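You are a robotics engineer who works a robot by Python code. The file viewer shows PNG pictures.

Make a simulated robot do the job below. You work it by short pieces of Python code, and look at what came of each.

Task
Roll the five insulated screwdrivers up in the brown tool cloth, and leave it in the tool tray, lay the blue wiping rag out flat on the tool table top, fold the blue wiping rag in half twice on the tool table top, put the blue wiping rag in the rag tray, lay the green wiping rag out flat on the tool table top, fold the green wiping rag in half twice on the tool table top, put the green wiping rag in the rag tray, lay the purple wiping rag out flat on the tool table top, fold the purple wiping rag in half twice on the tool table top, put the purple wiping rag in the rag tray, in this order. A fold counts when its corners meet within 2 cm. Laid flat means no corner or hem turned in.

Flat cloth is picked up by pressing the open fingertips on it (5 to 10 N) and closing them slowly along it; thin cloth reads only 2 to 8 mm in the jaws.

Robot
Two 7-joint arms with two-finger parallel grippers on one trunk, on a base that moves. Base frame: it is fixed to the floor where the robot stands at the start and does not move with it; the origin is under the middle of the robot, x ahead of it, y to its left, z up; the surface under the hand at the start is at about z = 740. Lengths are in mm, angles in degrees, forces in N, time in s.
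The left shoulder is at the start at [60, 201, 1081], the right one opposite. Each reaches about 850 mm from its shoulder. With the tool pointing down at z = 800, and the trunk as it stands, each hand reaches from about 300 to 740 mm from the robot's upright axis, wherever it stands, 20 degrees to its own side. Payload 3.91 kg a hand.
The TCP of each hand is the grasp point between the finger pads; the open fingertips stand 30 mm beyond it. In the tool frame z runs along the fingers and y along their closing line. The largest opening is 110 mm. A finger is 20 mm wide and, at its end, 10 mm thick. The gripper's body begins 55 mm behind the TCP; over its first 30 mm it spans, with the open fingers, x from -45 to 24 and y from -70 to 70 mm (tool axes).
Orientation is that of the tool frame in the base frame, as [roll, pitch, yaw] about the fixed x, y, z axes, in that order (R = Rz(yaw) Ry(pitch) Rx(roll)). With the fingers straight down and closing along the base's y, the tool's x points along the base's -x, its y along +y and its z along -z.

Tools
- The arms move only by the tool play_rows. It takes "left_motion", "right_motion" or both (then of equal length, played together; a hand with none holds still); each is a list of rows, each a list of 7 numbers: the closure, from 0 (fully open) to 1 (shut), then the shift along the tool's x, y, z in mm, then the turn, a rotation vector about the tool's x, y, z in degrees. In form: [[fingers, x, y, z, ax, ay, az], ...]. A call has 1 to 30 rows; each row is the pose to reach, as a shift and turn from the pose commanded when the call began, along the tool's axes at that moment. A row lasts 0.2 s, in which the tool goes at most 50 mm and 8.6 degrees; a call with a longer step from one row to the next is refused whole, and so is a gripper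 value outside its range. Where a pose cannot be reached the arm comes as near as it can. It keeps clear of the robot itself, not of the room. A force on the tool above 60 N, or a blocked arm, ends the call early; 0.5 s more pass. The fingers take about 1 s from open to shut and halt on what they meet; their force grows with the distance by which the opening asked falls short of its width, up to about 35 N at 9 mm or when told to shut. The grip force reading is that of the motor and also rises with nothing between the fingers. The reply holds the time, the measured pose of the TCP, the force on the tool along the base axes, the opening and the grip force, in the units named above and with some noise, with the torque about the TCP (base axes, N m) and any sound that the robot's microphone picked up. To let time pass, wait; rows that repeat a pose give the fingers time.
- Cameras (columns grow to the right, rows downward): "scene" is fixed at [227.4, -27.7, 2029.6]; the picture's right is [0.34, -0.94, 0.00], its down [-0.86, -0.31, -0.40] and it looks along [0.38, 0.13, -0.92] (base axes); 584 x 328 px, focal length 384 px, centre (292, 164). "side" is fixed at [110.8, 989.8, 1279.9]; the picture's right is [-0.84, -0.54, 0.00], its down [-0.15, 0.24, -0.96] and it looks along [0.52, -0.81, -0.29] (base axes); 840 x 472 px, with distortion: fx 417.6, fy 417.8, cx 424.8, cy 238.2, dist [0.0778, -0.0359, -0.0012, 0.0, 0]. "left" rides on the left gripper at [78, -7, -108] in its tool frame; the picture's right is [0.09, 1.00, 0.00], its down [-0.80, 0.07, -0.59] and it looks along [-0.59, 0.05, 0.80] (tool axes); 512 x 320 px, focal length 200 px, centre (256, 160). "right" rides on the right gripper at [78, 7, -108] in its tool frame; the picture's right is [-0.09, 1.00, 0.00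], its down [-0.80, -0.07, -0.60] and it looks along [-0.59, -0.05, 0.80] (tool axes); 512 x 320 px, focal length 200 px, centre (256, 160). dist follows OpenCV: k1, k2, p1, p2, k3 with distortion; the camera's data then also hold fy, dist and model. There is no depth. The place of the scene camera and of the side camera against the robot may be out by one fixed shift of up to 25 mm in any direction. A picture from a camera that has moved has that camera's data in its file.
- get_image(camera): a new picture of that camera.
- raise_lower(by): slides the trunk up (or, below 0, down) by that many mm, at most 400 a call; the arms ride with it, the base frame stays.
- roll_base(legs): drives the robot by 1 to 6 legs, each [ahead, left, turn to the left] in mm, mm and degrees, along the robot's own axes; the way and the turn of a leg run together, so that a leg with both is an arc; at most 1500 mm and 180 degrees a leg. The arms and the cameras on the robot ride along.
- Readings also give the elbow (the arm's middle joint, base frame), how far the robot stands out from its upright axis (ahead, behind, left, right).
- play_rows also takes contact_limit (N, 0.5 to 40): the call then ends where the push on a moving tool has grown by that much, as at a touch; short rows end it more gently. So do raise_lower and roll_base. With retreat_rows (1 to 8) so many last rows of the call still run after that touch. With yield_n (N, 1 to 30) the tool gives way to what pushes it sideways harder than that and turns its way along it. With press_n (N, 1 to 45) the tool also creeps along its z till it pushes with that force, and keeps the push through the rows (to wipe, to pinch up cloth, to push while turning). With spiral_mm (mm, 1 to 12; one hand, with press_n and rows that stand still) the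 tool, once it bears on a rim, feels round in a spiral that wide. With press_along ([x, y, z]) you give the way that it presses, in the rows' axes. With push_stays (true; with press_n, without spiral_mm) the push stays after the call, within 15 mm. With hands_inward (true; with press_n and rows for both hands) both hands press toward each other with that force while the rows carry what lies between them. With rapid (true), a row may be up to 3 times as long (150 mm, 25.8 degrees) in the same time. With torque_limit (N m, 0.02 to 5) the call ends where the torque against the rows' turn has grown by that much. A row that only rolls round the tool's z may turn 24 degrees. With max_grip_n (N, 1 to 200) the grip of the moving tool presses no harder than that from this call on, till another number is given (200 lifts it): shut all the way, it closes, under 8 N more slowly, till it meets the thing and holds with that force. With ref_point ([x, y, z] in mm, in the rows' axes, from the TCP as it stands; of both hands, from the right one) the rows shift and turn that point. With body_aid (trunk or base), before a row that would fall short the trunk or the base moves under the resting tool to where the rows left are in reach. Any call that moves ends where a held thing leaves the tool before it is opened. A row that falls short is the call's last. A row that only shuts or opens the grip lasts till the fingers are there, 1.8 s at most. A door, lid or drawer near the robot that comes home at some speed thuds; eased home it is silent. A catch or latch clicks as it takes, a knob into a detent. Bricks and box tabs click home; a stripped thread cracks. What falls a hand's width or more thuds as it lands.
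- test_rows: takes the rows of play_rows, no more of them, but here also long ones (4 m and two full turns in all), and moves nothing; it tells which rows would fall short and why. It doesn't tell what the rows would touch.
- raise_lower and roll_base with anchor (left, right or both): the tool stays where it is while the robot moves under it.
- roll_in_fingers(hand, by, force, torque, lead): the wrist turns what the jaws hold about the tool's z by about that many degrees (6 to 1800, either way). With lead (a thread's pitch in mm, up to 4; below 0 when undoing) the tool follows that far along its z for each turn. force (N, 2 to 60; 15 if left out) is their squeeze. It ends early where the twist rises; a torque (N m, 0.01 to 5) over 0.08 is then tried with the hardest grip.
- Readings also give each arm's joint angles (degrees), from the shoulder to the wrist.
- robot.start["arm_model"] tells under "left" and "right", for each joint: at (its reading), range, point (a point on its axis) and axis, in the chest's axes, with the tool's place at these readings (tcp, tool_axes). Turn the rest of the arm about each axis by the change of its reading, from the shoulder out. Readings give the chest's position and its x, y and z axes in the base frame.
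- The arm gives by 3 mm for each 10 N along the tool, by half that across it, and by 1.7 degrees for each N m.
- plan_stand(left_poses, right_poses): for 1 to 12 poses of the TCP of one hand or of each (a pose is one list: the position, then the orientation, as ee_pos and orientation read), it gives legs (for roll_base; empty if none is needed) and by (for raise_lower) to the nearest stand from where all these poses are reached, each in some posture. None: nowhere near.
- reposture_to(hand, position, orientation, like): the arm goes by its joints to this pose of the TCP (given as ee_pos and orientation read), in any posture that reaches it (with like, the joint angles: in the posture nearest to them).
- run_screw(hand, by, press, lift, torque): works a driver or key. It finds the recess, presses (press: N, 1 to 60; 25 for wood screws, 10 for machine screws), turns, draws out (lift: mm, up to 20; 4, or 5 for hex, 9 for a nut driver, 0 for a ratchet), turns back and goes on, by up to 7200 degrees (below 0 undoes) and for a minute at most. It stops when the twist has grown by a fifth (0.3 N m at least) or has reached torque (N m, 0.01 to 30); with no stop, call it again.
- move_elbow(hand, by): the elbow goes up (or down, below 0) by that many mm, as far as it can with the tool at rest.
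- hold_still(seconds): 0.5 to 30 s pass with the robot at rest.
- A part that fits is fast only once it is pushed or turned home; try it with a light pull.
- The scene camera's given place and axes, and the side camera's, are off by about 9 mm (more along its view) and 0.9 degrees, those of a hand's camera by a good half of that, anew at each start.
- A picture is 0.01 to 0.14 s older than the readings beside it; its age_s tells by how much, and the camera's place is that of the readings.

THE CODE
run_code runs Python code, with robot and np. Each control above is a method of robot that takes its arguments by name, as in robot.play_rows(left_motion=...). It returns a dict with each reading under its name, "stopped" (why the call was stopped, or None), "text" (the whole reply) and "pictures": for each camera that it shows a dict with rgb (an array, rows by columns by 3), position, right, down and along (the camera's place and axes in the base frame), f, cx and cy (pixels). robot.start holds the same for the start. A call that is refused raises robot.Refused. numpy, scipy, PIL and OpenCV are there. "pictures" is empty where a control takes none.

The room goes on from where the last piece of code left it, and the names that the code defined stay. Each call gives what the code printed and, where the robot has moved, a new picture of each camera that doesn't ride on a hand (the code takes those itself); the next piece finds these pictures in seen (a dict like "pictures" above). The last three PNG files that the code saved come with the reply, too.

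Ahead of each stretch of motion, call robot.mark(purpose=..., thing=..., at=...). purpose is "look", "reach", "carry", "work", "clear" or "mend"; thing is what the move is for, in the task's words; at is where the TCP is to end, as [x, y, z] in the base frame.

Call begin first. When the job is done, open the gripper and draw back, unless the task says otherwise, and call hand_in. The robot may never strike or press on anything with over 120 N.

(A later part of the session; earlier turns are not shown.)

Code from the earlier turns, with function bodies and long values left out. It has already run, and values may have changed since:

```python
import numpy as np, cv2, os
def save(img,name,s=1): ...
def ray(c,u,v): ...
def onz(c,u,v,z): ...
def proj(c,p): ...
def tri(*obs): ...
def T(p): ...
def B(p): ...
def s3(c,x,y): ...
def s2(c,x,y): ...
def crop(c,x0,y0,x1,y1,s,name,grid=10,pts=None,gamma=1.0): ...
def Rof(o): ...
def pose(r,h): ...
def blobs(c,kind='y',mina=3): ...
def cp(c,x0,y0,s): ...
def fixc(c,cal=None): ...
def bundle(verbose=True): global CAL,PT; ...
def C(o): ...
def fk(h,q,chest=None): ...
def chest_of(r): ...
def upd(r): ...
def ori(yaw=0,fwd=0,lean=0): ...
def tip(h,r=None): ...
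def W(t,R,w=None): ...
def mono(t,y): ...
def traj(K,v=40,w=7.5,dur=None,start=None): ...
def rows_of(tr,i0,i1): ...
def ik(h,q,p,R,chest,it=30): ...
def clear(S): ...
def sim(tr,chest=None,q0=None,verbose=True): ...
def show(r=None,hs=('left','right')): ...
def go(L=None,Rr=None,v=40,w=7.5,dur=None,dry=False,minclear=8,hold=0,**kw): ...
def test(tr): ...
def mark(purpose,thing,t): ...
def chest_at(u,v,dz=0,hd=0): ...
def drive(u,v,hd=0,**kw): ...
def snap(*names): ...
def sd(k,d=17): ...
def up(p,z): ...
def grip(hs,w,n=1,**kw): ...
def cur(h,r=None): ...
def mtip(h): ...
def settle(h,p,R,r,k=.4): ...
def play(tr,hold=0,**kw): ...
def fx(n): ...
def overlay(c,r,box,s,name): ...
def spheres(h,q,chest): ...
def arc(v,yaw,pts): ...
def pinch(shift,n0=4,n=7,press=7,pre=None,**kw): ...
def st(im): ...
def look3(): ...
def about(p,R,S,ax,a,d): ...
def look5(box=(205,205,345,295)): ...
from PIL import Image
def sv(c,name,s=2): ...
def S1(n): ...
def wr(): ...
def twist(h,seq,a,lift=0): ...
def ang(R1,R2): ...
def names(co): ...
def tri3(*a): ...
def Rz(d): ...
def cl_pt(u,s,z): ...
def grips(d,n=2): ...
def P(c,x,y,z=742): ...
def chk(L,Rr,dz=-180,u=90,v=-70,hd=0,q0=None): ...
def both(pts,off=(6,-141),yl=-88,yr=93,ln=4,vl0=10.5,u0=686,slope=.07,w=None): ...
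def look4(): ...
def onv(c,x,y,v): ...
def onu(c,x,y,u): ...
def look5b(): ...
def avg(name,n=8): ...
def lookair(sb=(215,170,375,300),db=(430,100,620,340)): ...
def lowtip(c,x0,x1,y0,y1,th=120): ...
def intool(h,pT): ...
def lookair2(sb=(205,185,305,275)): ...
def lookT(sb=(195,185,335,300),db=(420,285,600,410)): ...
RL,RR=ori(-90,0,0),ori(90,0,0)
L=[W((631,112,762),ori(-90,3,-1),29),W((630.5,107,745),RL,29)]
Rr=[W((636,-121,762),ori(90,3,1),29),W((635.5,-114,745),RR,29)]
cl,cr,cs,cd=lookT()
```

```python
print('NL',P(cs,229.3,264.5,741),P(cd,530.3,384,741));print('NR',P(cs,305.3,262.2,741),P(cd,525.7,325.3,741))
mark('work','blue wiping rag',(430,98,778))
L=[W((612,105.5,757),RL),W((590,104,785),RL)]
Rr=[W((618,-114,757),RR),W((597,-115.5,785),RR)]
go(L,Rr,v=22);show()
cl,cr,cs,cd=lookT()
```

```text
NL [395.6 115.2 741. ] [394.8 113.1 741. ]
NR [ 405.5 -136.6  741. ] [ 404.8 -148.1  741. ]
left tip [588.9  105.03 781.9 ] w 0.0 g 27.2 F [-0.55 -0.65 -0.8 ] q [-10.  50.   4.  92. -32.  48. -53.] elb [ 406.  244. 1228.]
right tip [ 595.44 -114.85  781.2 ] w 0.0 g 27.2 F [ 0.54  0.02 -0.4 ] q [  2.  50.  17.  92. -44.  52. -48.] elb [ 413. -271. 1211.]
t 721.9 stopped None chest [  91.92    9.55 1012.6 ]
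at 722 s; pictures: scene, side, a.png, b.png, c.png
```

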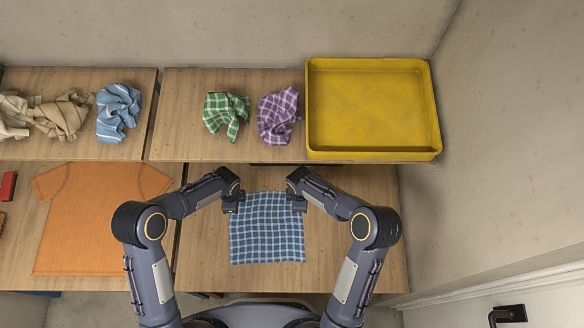

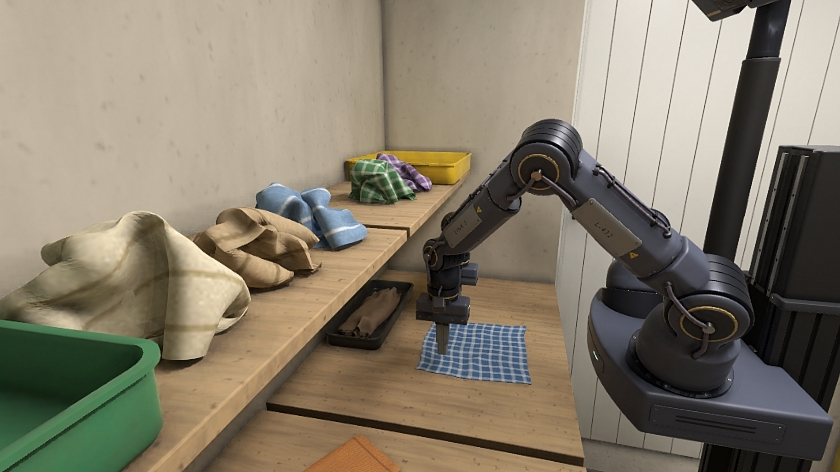

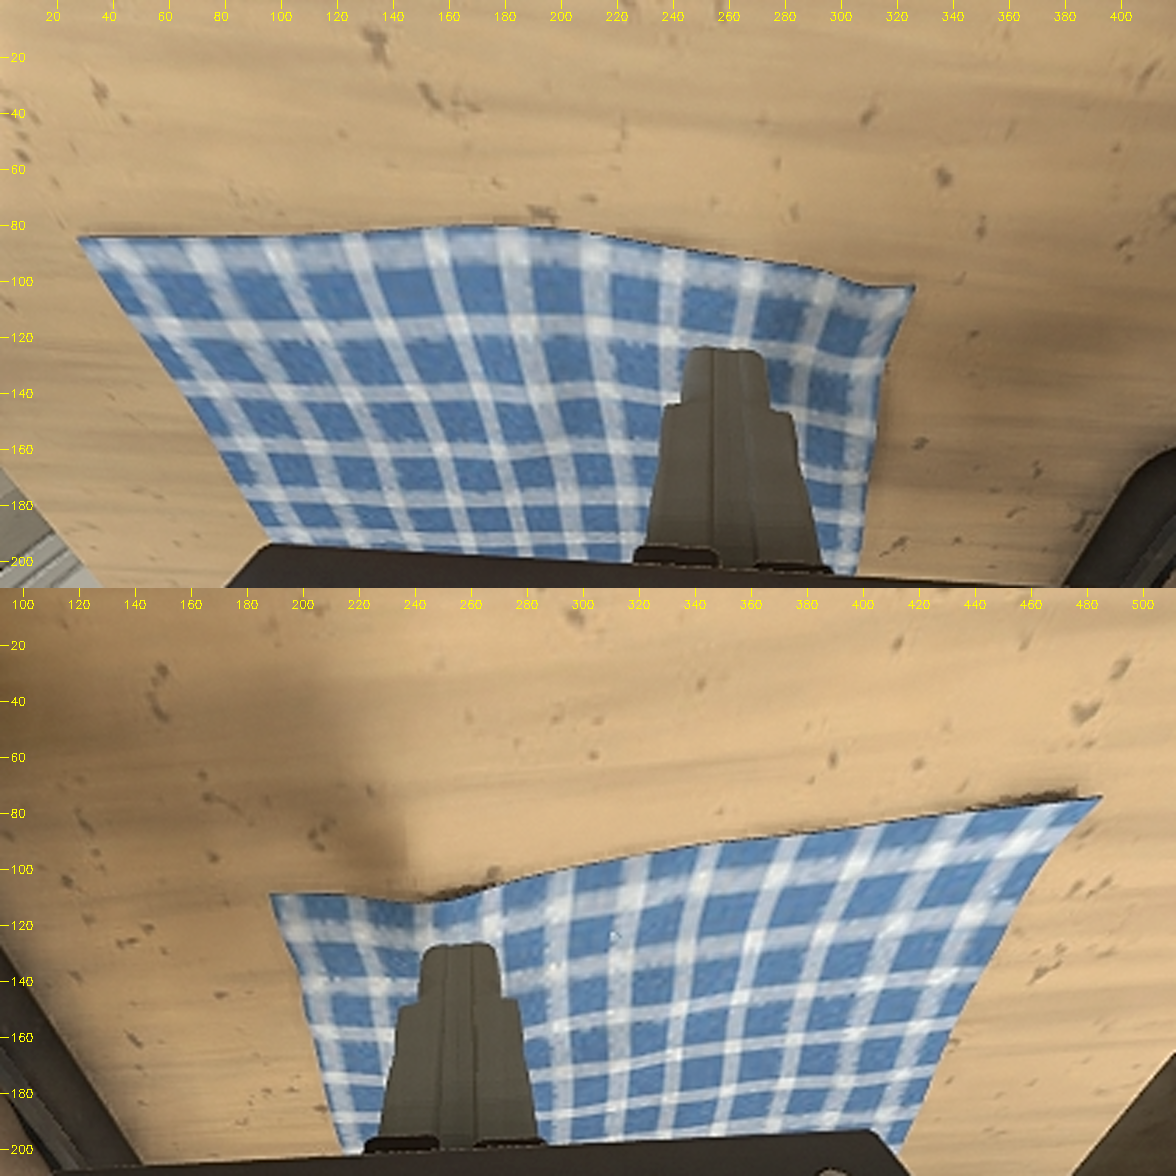

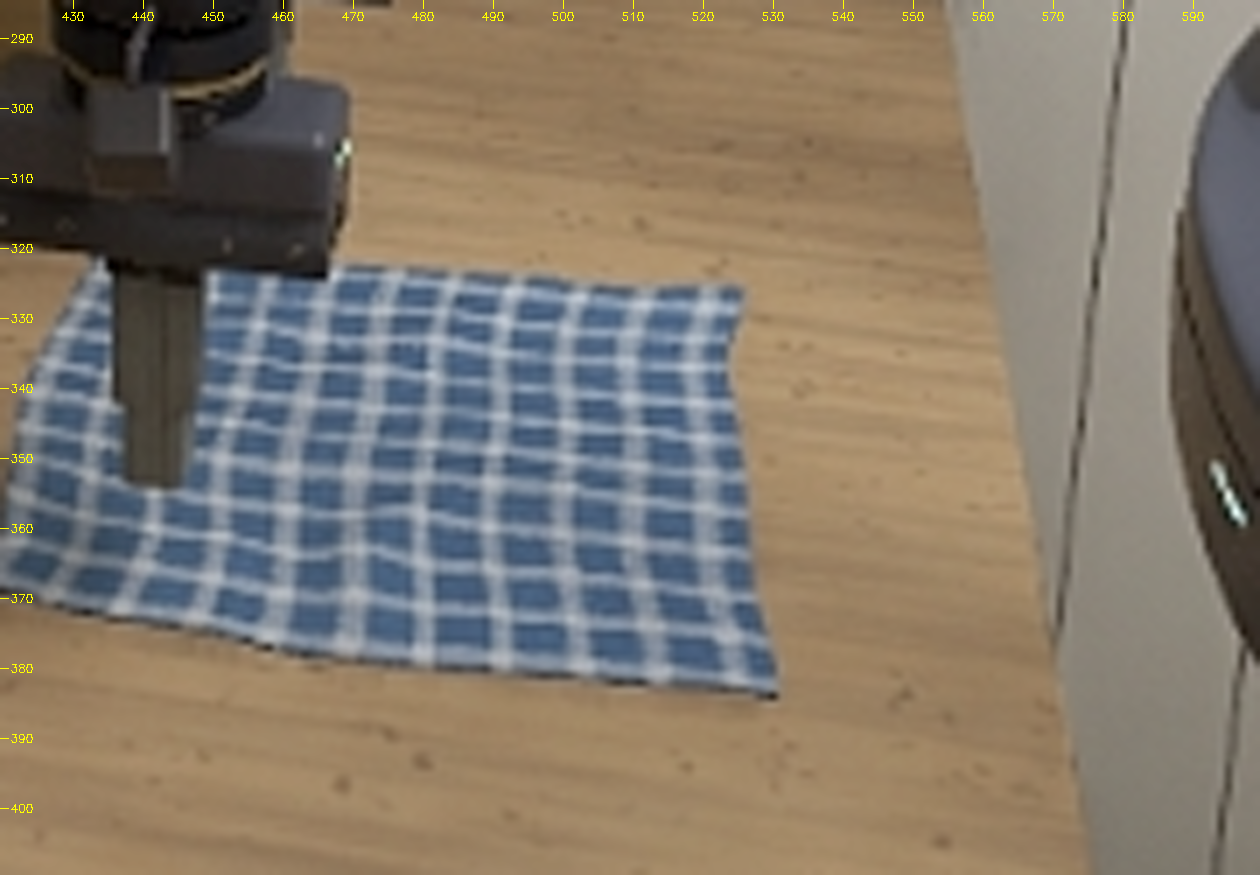

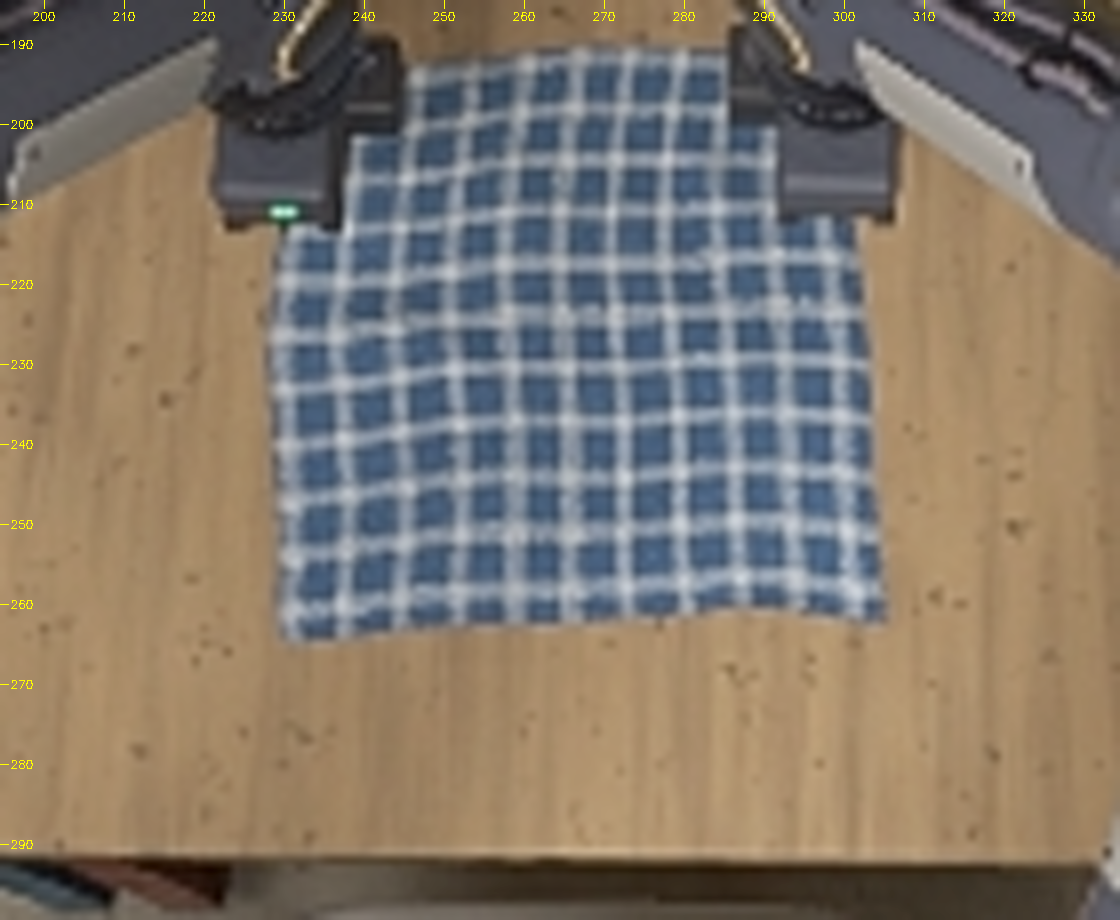

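```python
cl=avg('left',8);cr=avg('right',8)
crop(cl,200,60,360,160,7.5,'a.png',grid=10);crop(cr,160,70,320,170,7.5,'b.png',grid=10)
for x,y in[(327,102),(315,130),(312,160),(308,200),(28,85),(96,193)]: print('l',x,y,P(cl,x,y,741))
for x,y in[(188,109),(199,135),(205,165),(214,200),(485,74),(415,198)]: print('r',x,y,P(cr,x,y,741))
import shutil,glob,os
print(sorted(glob.glob('*.png')))
```

```text
l 327 102 [649.4 121.  741. ]
l 315 130 [646.   93.6 741. ]
l 312 160 [651.9  58.8 741. ]
l 308 200 [662.2  -1.3 741. ]
l 28 85 [397.8 113.7 741. ]
l 96 193 [405.8 -12.1 741. ]
r 188 109 [ 656.3 -127.5  741. ]
r 199 135 [652.9 -99.8 741. ]
r 205 165 [655.7 -61.8 741. ]
r 214 200 [657.4  -5.  741. ]
r 485 74 [ 399.3 -136.8  741. ]
r 415 198 [400.3  13.2 741. ]
['a.png', 'b.png', 'c.png', 'd.png', 'l.png', 'left0.png', 'r.png', 'right0.png', 's.png', 'scene0.png', 'side0.png']
at 722 s; pictures: a.png, b.png
```

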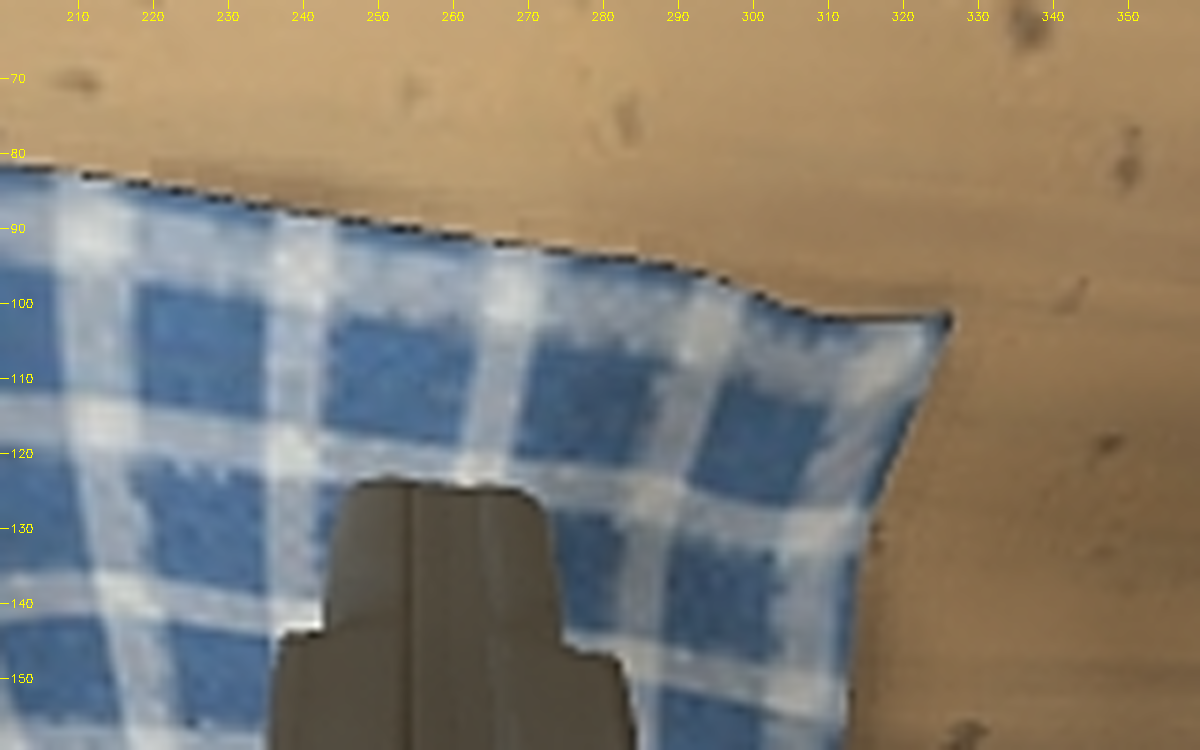

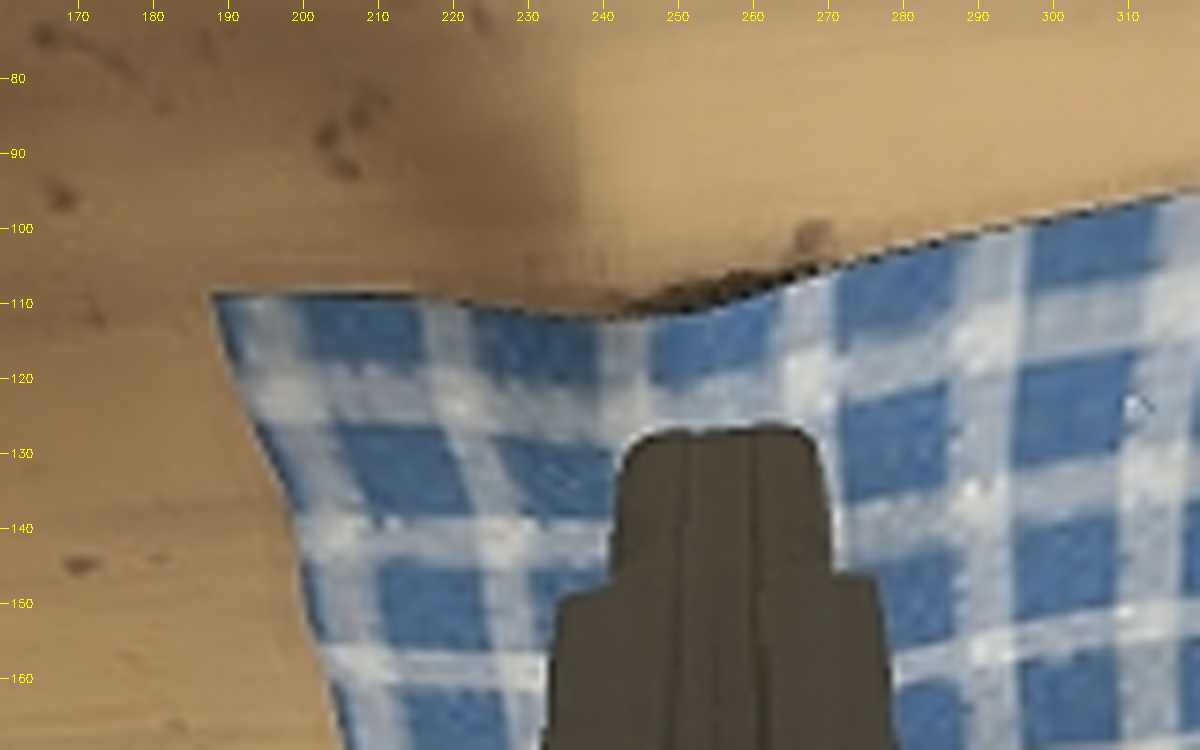

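```python
mark('mend','blue wiping rag',(615,112,775))
L=[W((611,110,766),RL,50),W((615.5,112,745),RL,50)]
Rr=[W((617,-116,766),RR,50),W((622,-116.5,745),RR,50)]
go(L,Rr,v=20,hold=1);show()
cl,cr,cs,cd=snap('left','right','scene','side')
def hands2(y0=60,y1=200,xl=(160,360),xr=(152,352),s=5.5,name='a.png'):
    Image.fromarray(np.vstack([crop(cl,xl[0],y0,xl[1],y1,s,None,grid=10,gamma=.9),crop(cr,xr[0],y0,xr[1],y1,s,None,grid=10,gamma=.9)])).save(name)
hands2(80,180)
```

```text
left tip [612.71 112.87 743.7 ] w 50.4 g 0.1 F [-0.03 -0.09 -1.3 ] q [ -8.  57.   4.  86. -33.  46. -55.] elb [ 430.  238. 1196.]
right tip [ 619.82 -117.49  744.1 ] w 50.4 g 0.1 F [ 0.66 -0.23 -0.2 ] q [  3.  57.  16.  86. -45.  51. -51.] elb [ 437. -267. 1181.]
t 723.4 stopped None chest [  91.95    9.64 1012.6 ]
at 723 s; pictures: scene, side, a.png
```

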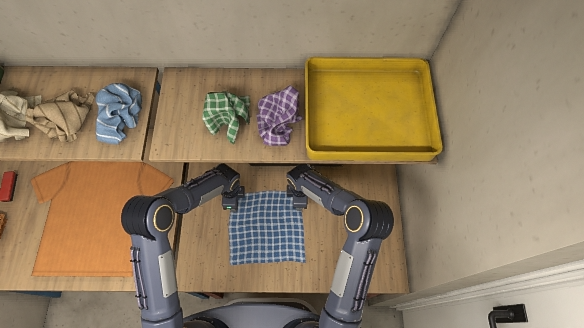

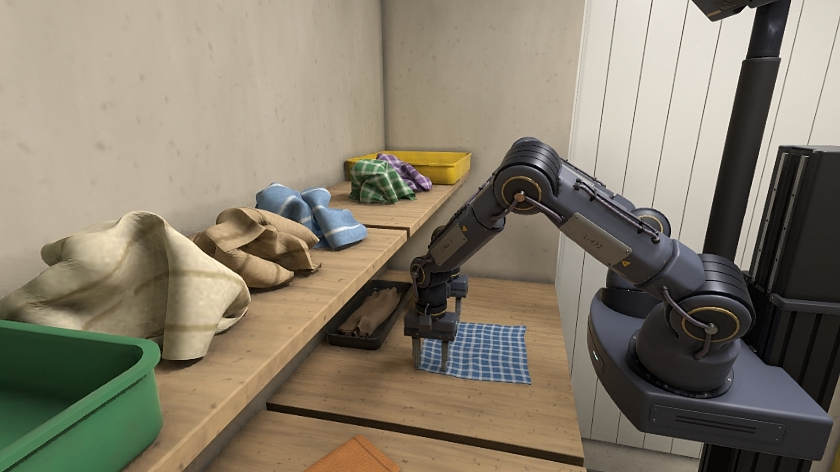

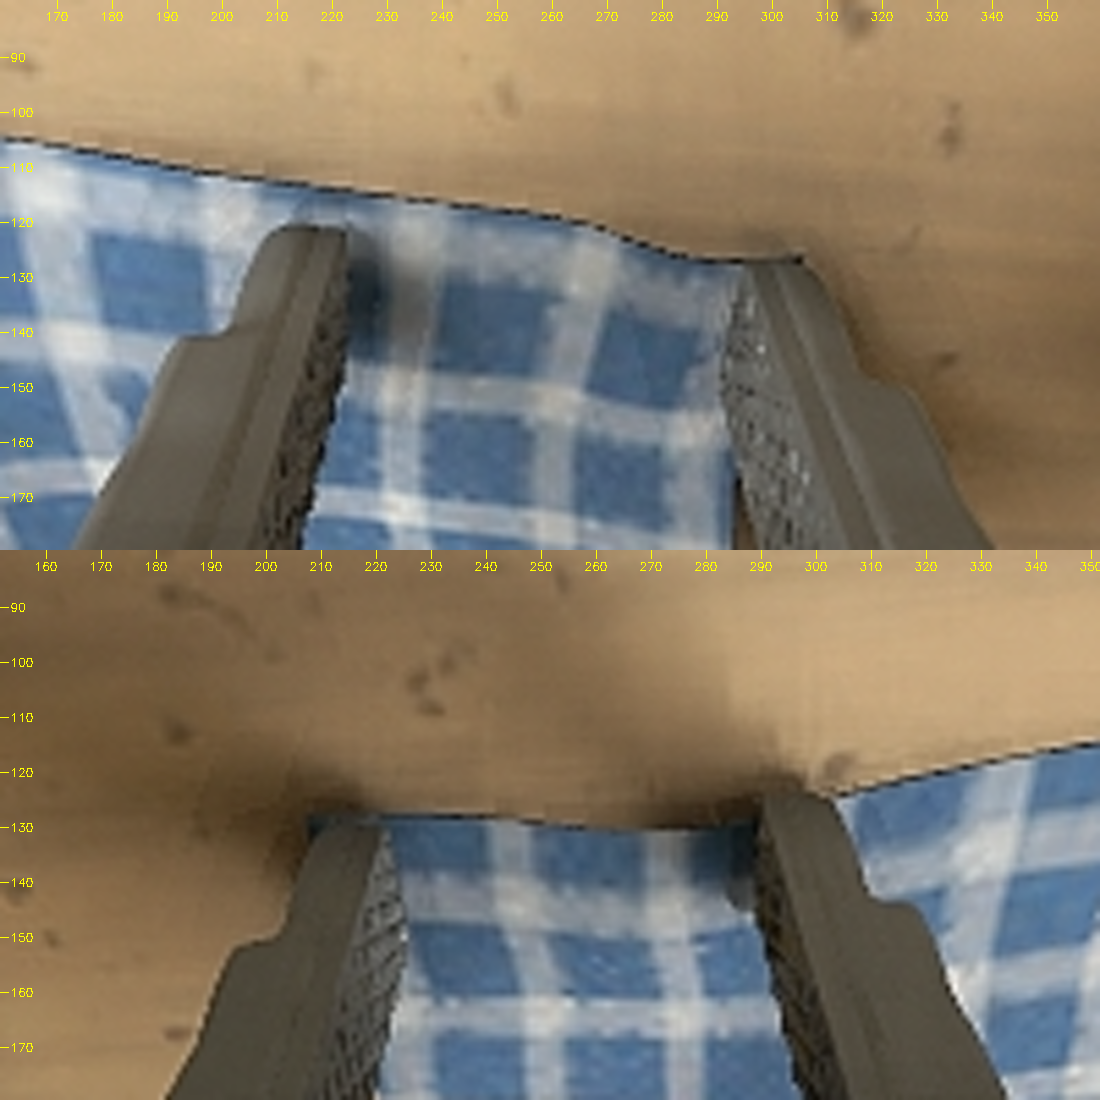

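```python
mark('work','blue wiping rag',(596,110,772))
r=pinch({'left':[-19,0,0],'right':[-19,0,0]},pre={'left':[-1,-2,0],'right':[0,3,0]},n0=4,n=12,press=8);show()
cl,cr,cs,cd=snap('left','right','scene','side');hands2(80,180)
```

```text
left tip [595.53 110.43 741.5 ] w 4.8 g 5.8 F [ 3.03 -0.44  8.  ] q [ -9.  56.   3.  90. -34.  43. -53.] elb [ 423.  238. 1205.]
right tip [ 604.61 -114.38  740.9 ] w 3.2 g 8.6 F [1.78 0.53 6.7 ] q [  3.  56.  15.  90. -46.  48. -48.] elb [ 428. -271. 1185.]
t 727.0 stopped None chest [  91.6     9.56 1012.6 ]
at 727 s; pictures: scene, side, a.png
```

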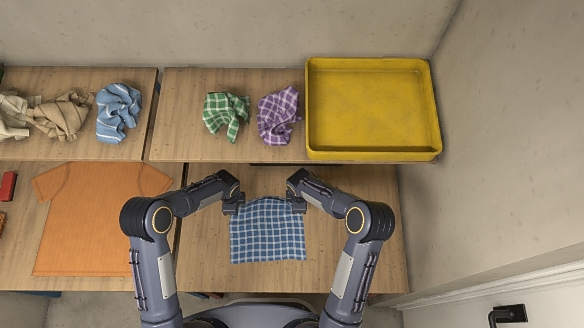

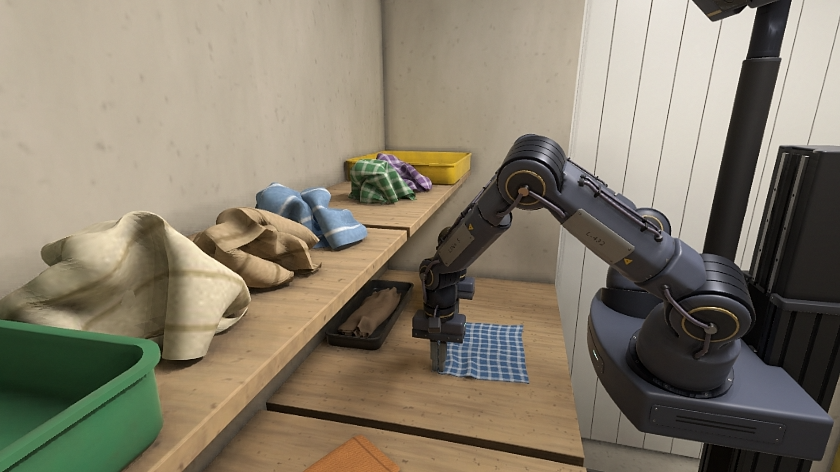

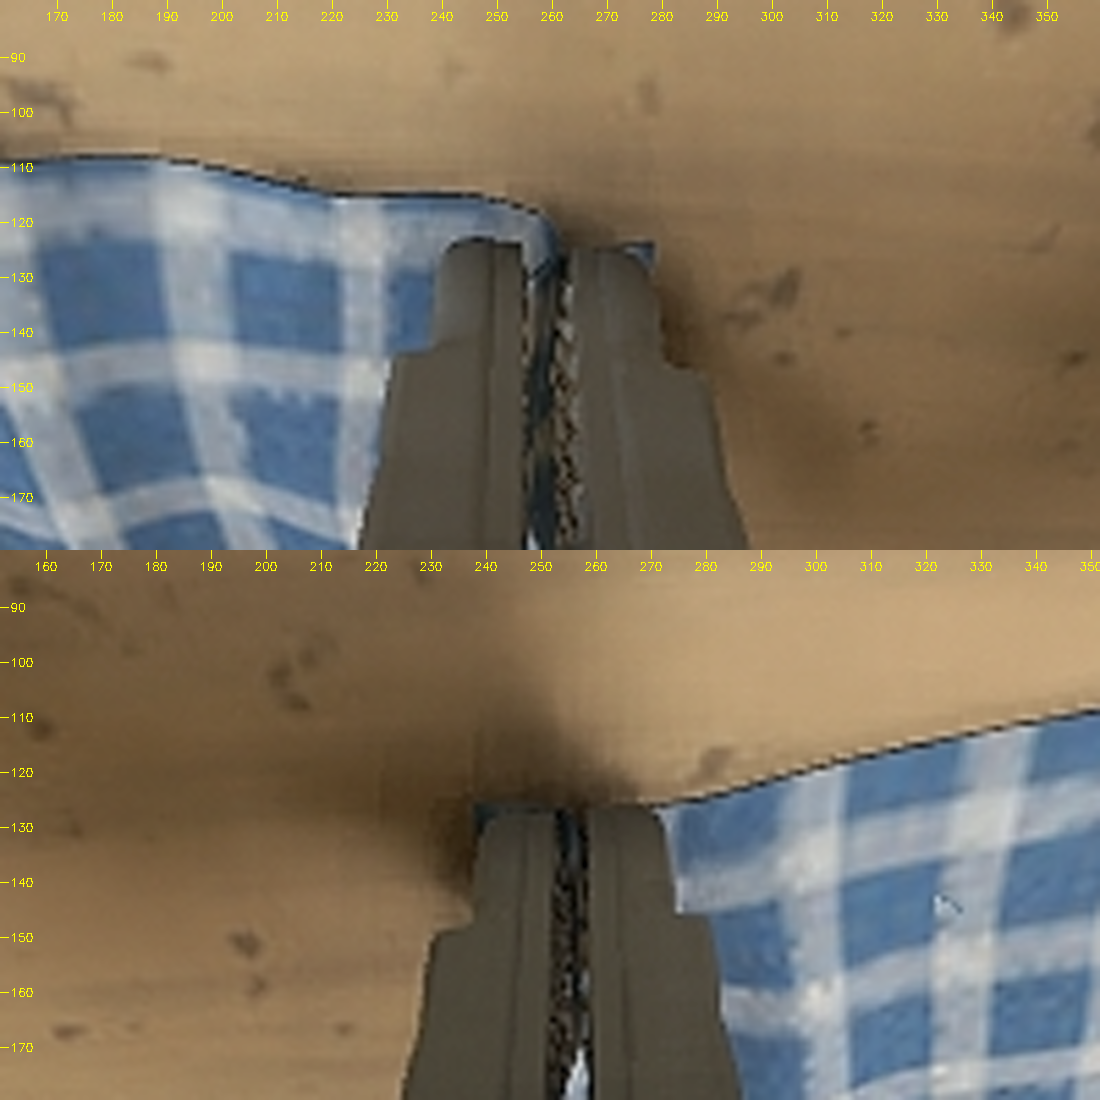

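```python
mark('work','blue wiping rag',(460,102,778))
L=[W((591,110,757),RL),W((570,109,783),RL),W((528,107,800),RL)]
Rr=[W((600,-114.5,757),RR),W((578,-115.5,783),RR),W((534,-118,800),RR)]
go(L,Rr,v=22);show()
cl,cr,cs,cd=lookT()
```

```text
left tip [525.12 106.69 797.9 ] w 2.2 g 34.7 F [-0.09  0.03 -0.1 ] q [-14.  43.   3. 106. -33.  43. -47.] elb [ 372.  250. 1263.]
right tip [ 533.08 -116.08  797.9 ] w 3.2 g 8.8 F [ 0.43 -0.58 -0.4 ] q [  1.  42.  16. 106. -44.  47. -43.] elb [ 376. -282. 1247.]
t 728.7 stopped None chest [  91.82    9.58 1012.6 ]
at 729 s; pictures: scene, side, a.png, b.png, c.png
```

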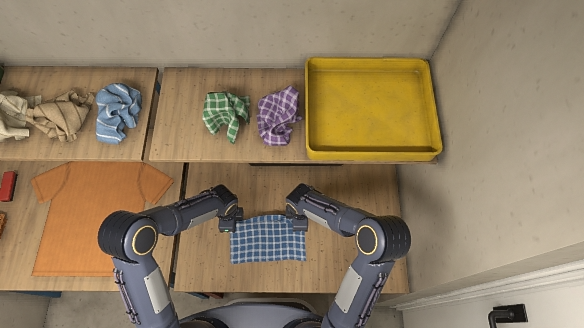

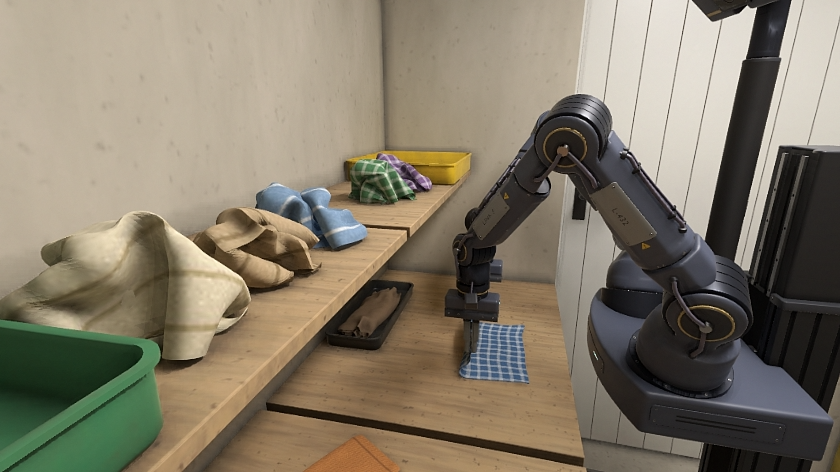

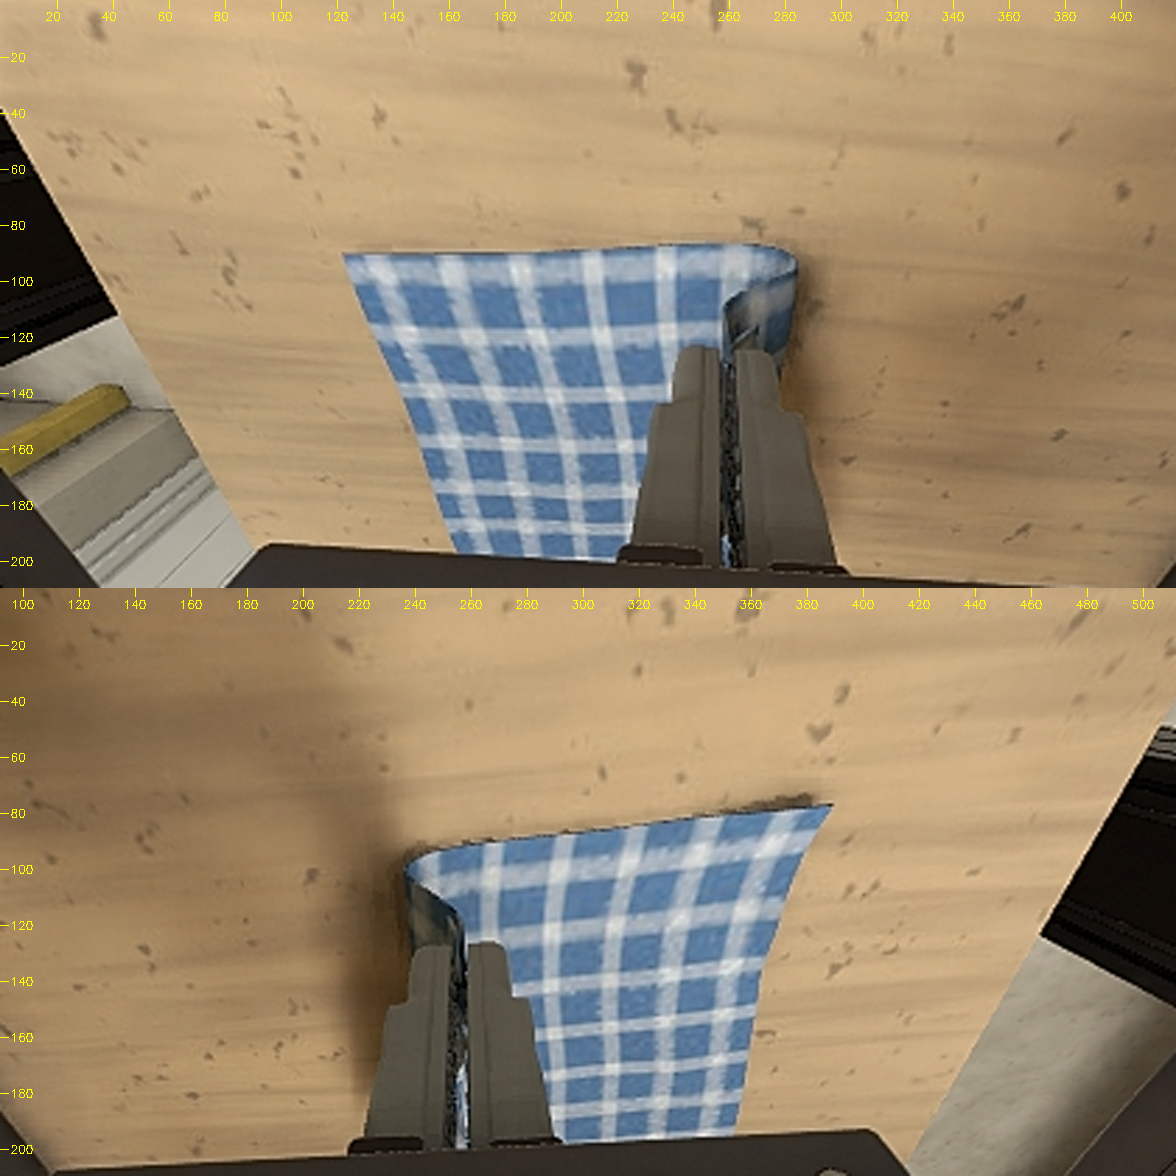

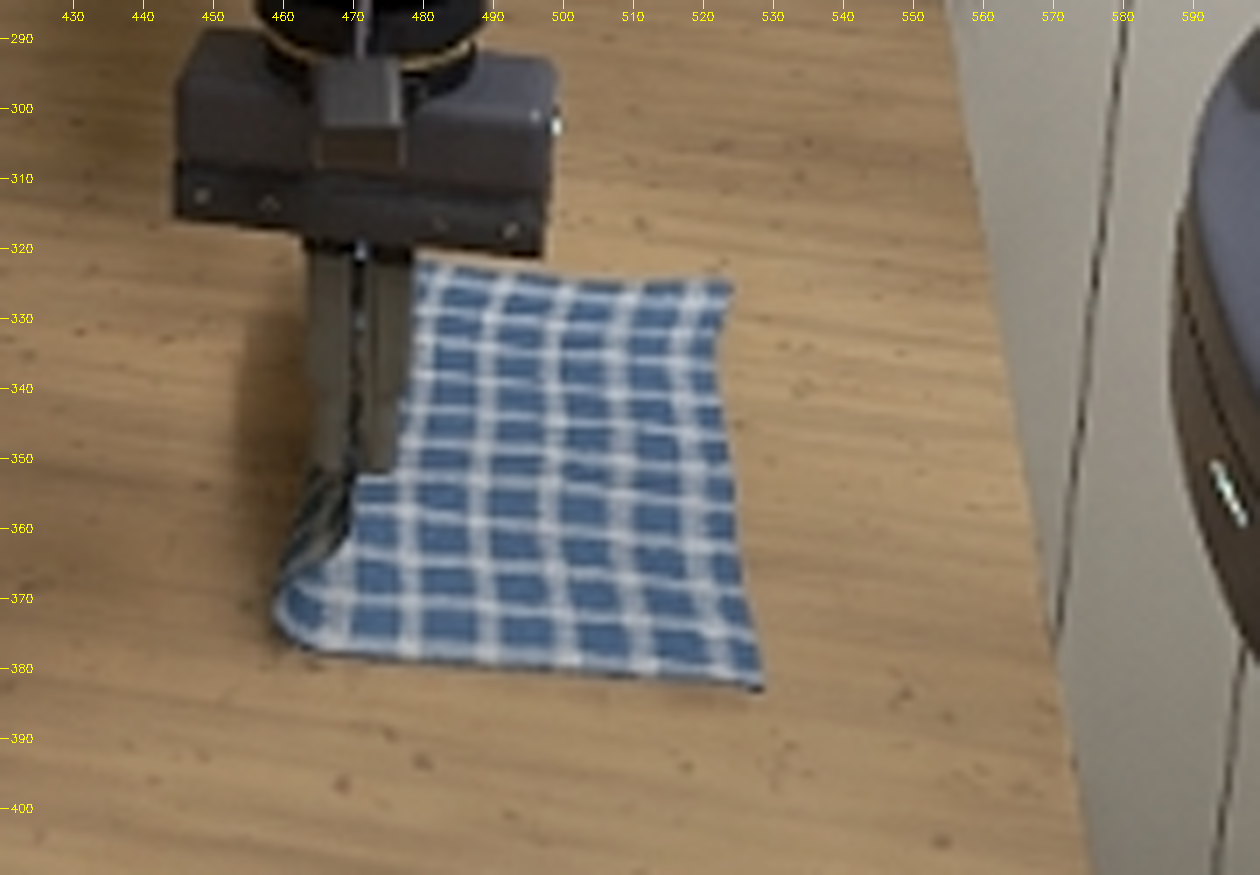

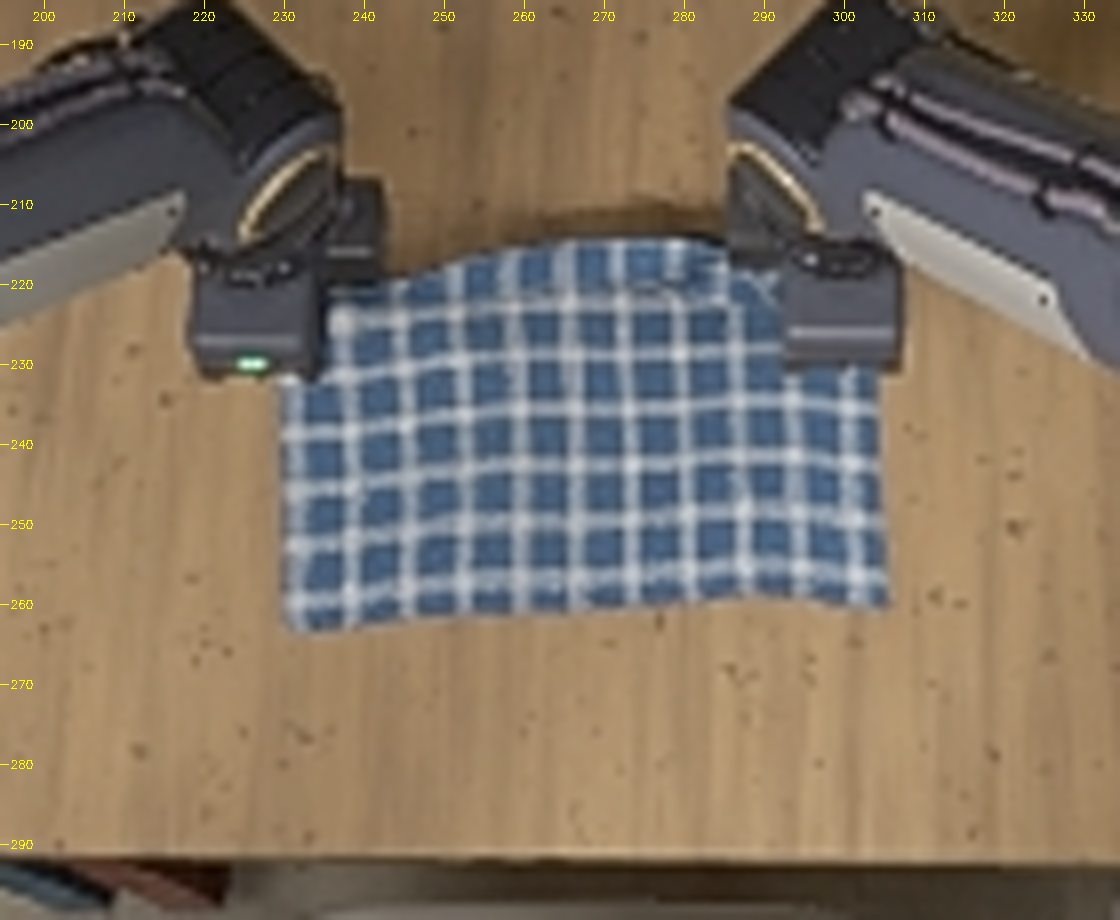

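```python
NL=P(cl,122,90.5,741);NR=P(cr,389,77,741);print(NL,NR,P(cs,230.2,263.5,741),P(cs,305.7,260.5,741))
ul=NL[0]+63;ur=NR[0]+63;vl=NL[1]-11;vr=NR[1]+13
L=[W((497,104,789),RL),W((ul+10,vl+.5,768),RL),W((ul,vl,750),RL)]
Rr=[W((503,-121,789),RR),W((ur+10,vr+.5,768),RR),W((ur,vr,750),RR)]
go(L,Rr,v=20,hold=1);show()
cl,cr,cs,cd=lookT(sb=(205,205,325,285),db=(440,300,560,400))
```

```text
[400.5 113.4 741. ] [ 406.6 -138.9  741. ] [398.8 112.4 741. ] [ 411.1 -137.9  741. ]
left tip [464.2  103.73 748.7 ] w 2.2 g 35.0 F [0.36 0.4  0.6 ] q [-19.  46.  -3. 118. -40.  28. -36.] elb [ 377.  220. 1260.]
right tip [ 467.41 -123.31  747.3 ] w 3.2 g 8.4 F [ 0.43 -0.58  1.2 ] q [ -2.  43.   9. 120. -54.  33. -31.] elb [ 382. -268. 1245.]
t 730.5 stopped None chest [  91.6     9.56 1012.6 ]
at 731 s; pictures: scene, side, a.png, b.png, c.png
```

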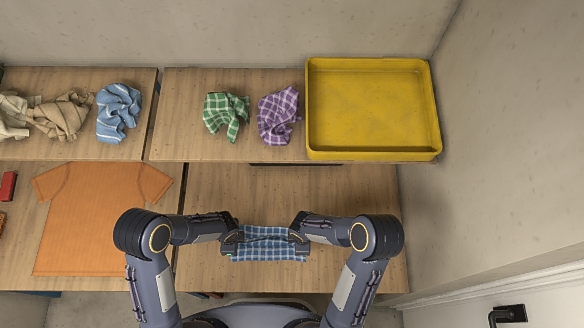

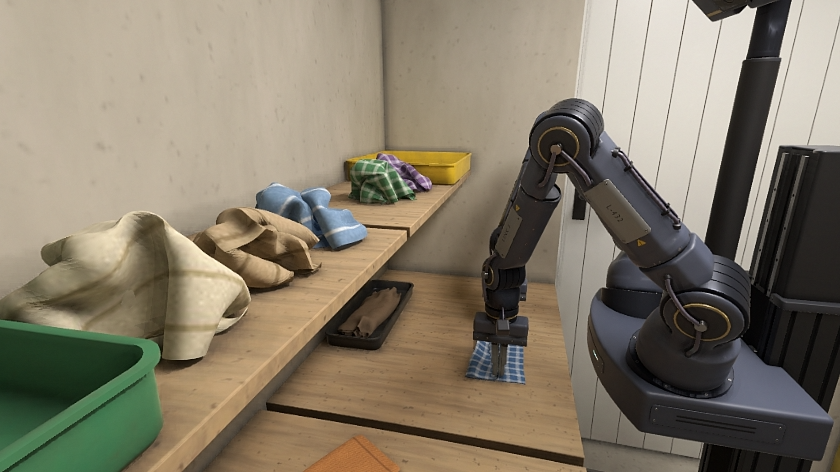

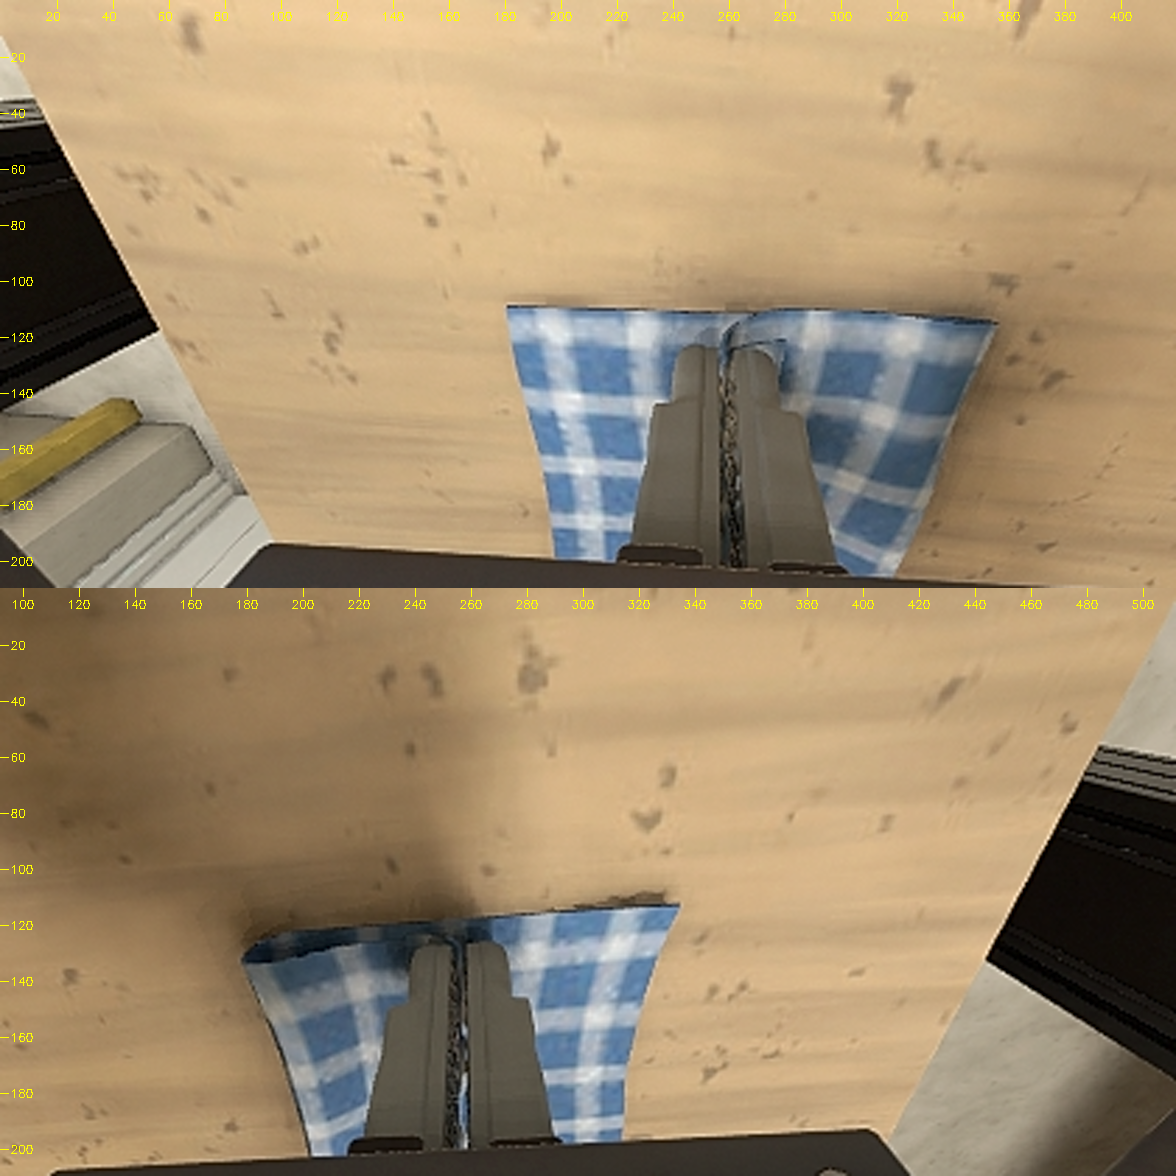

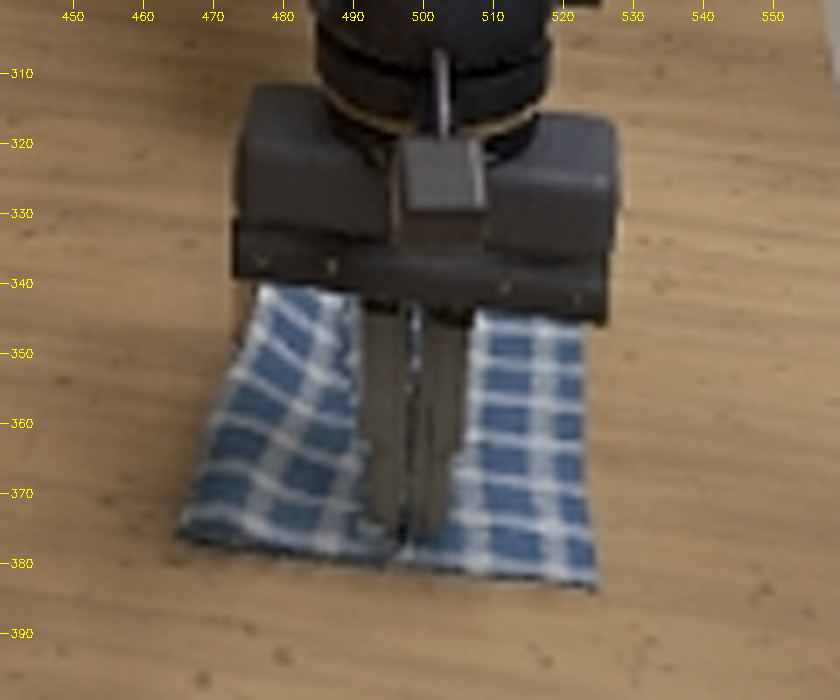

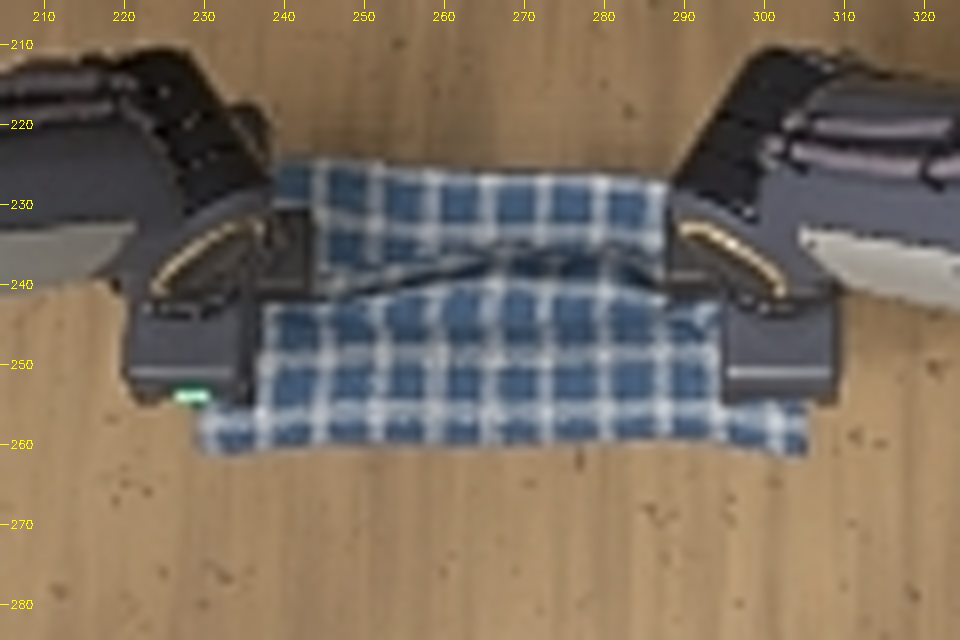

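```python
print(P(cl,181,109,741),P(cl,355,115,743),P(cr,334,113,741),P(cr,179,133,746))
cs=avg('scene',8);crop(cs,215,215,320,275,11,'a.png',grid=5,gamma=.85)
cl=avg('left',6);cr=avg('right',6);hands2(90,190,xl=(170,370),xr=(160,360),name='b.png')
```

```text
[409.3 116.4 741. ] [533.9 123.4 743. ] [ 406.1 -136.9  741. ] [ 525.5 -132.3  746. ]
at 731 s; pictures: a.png, b.png
```

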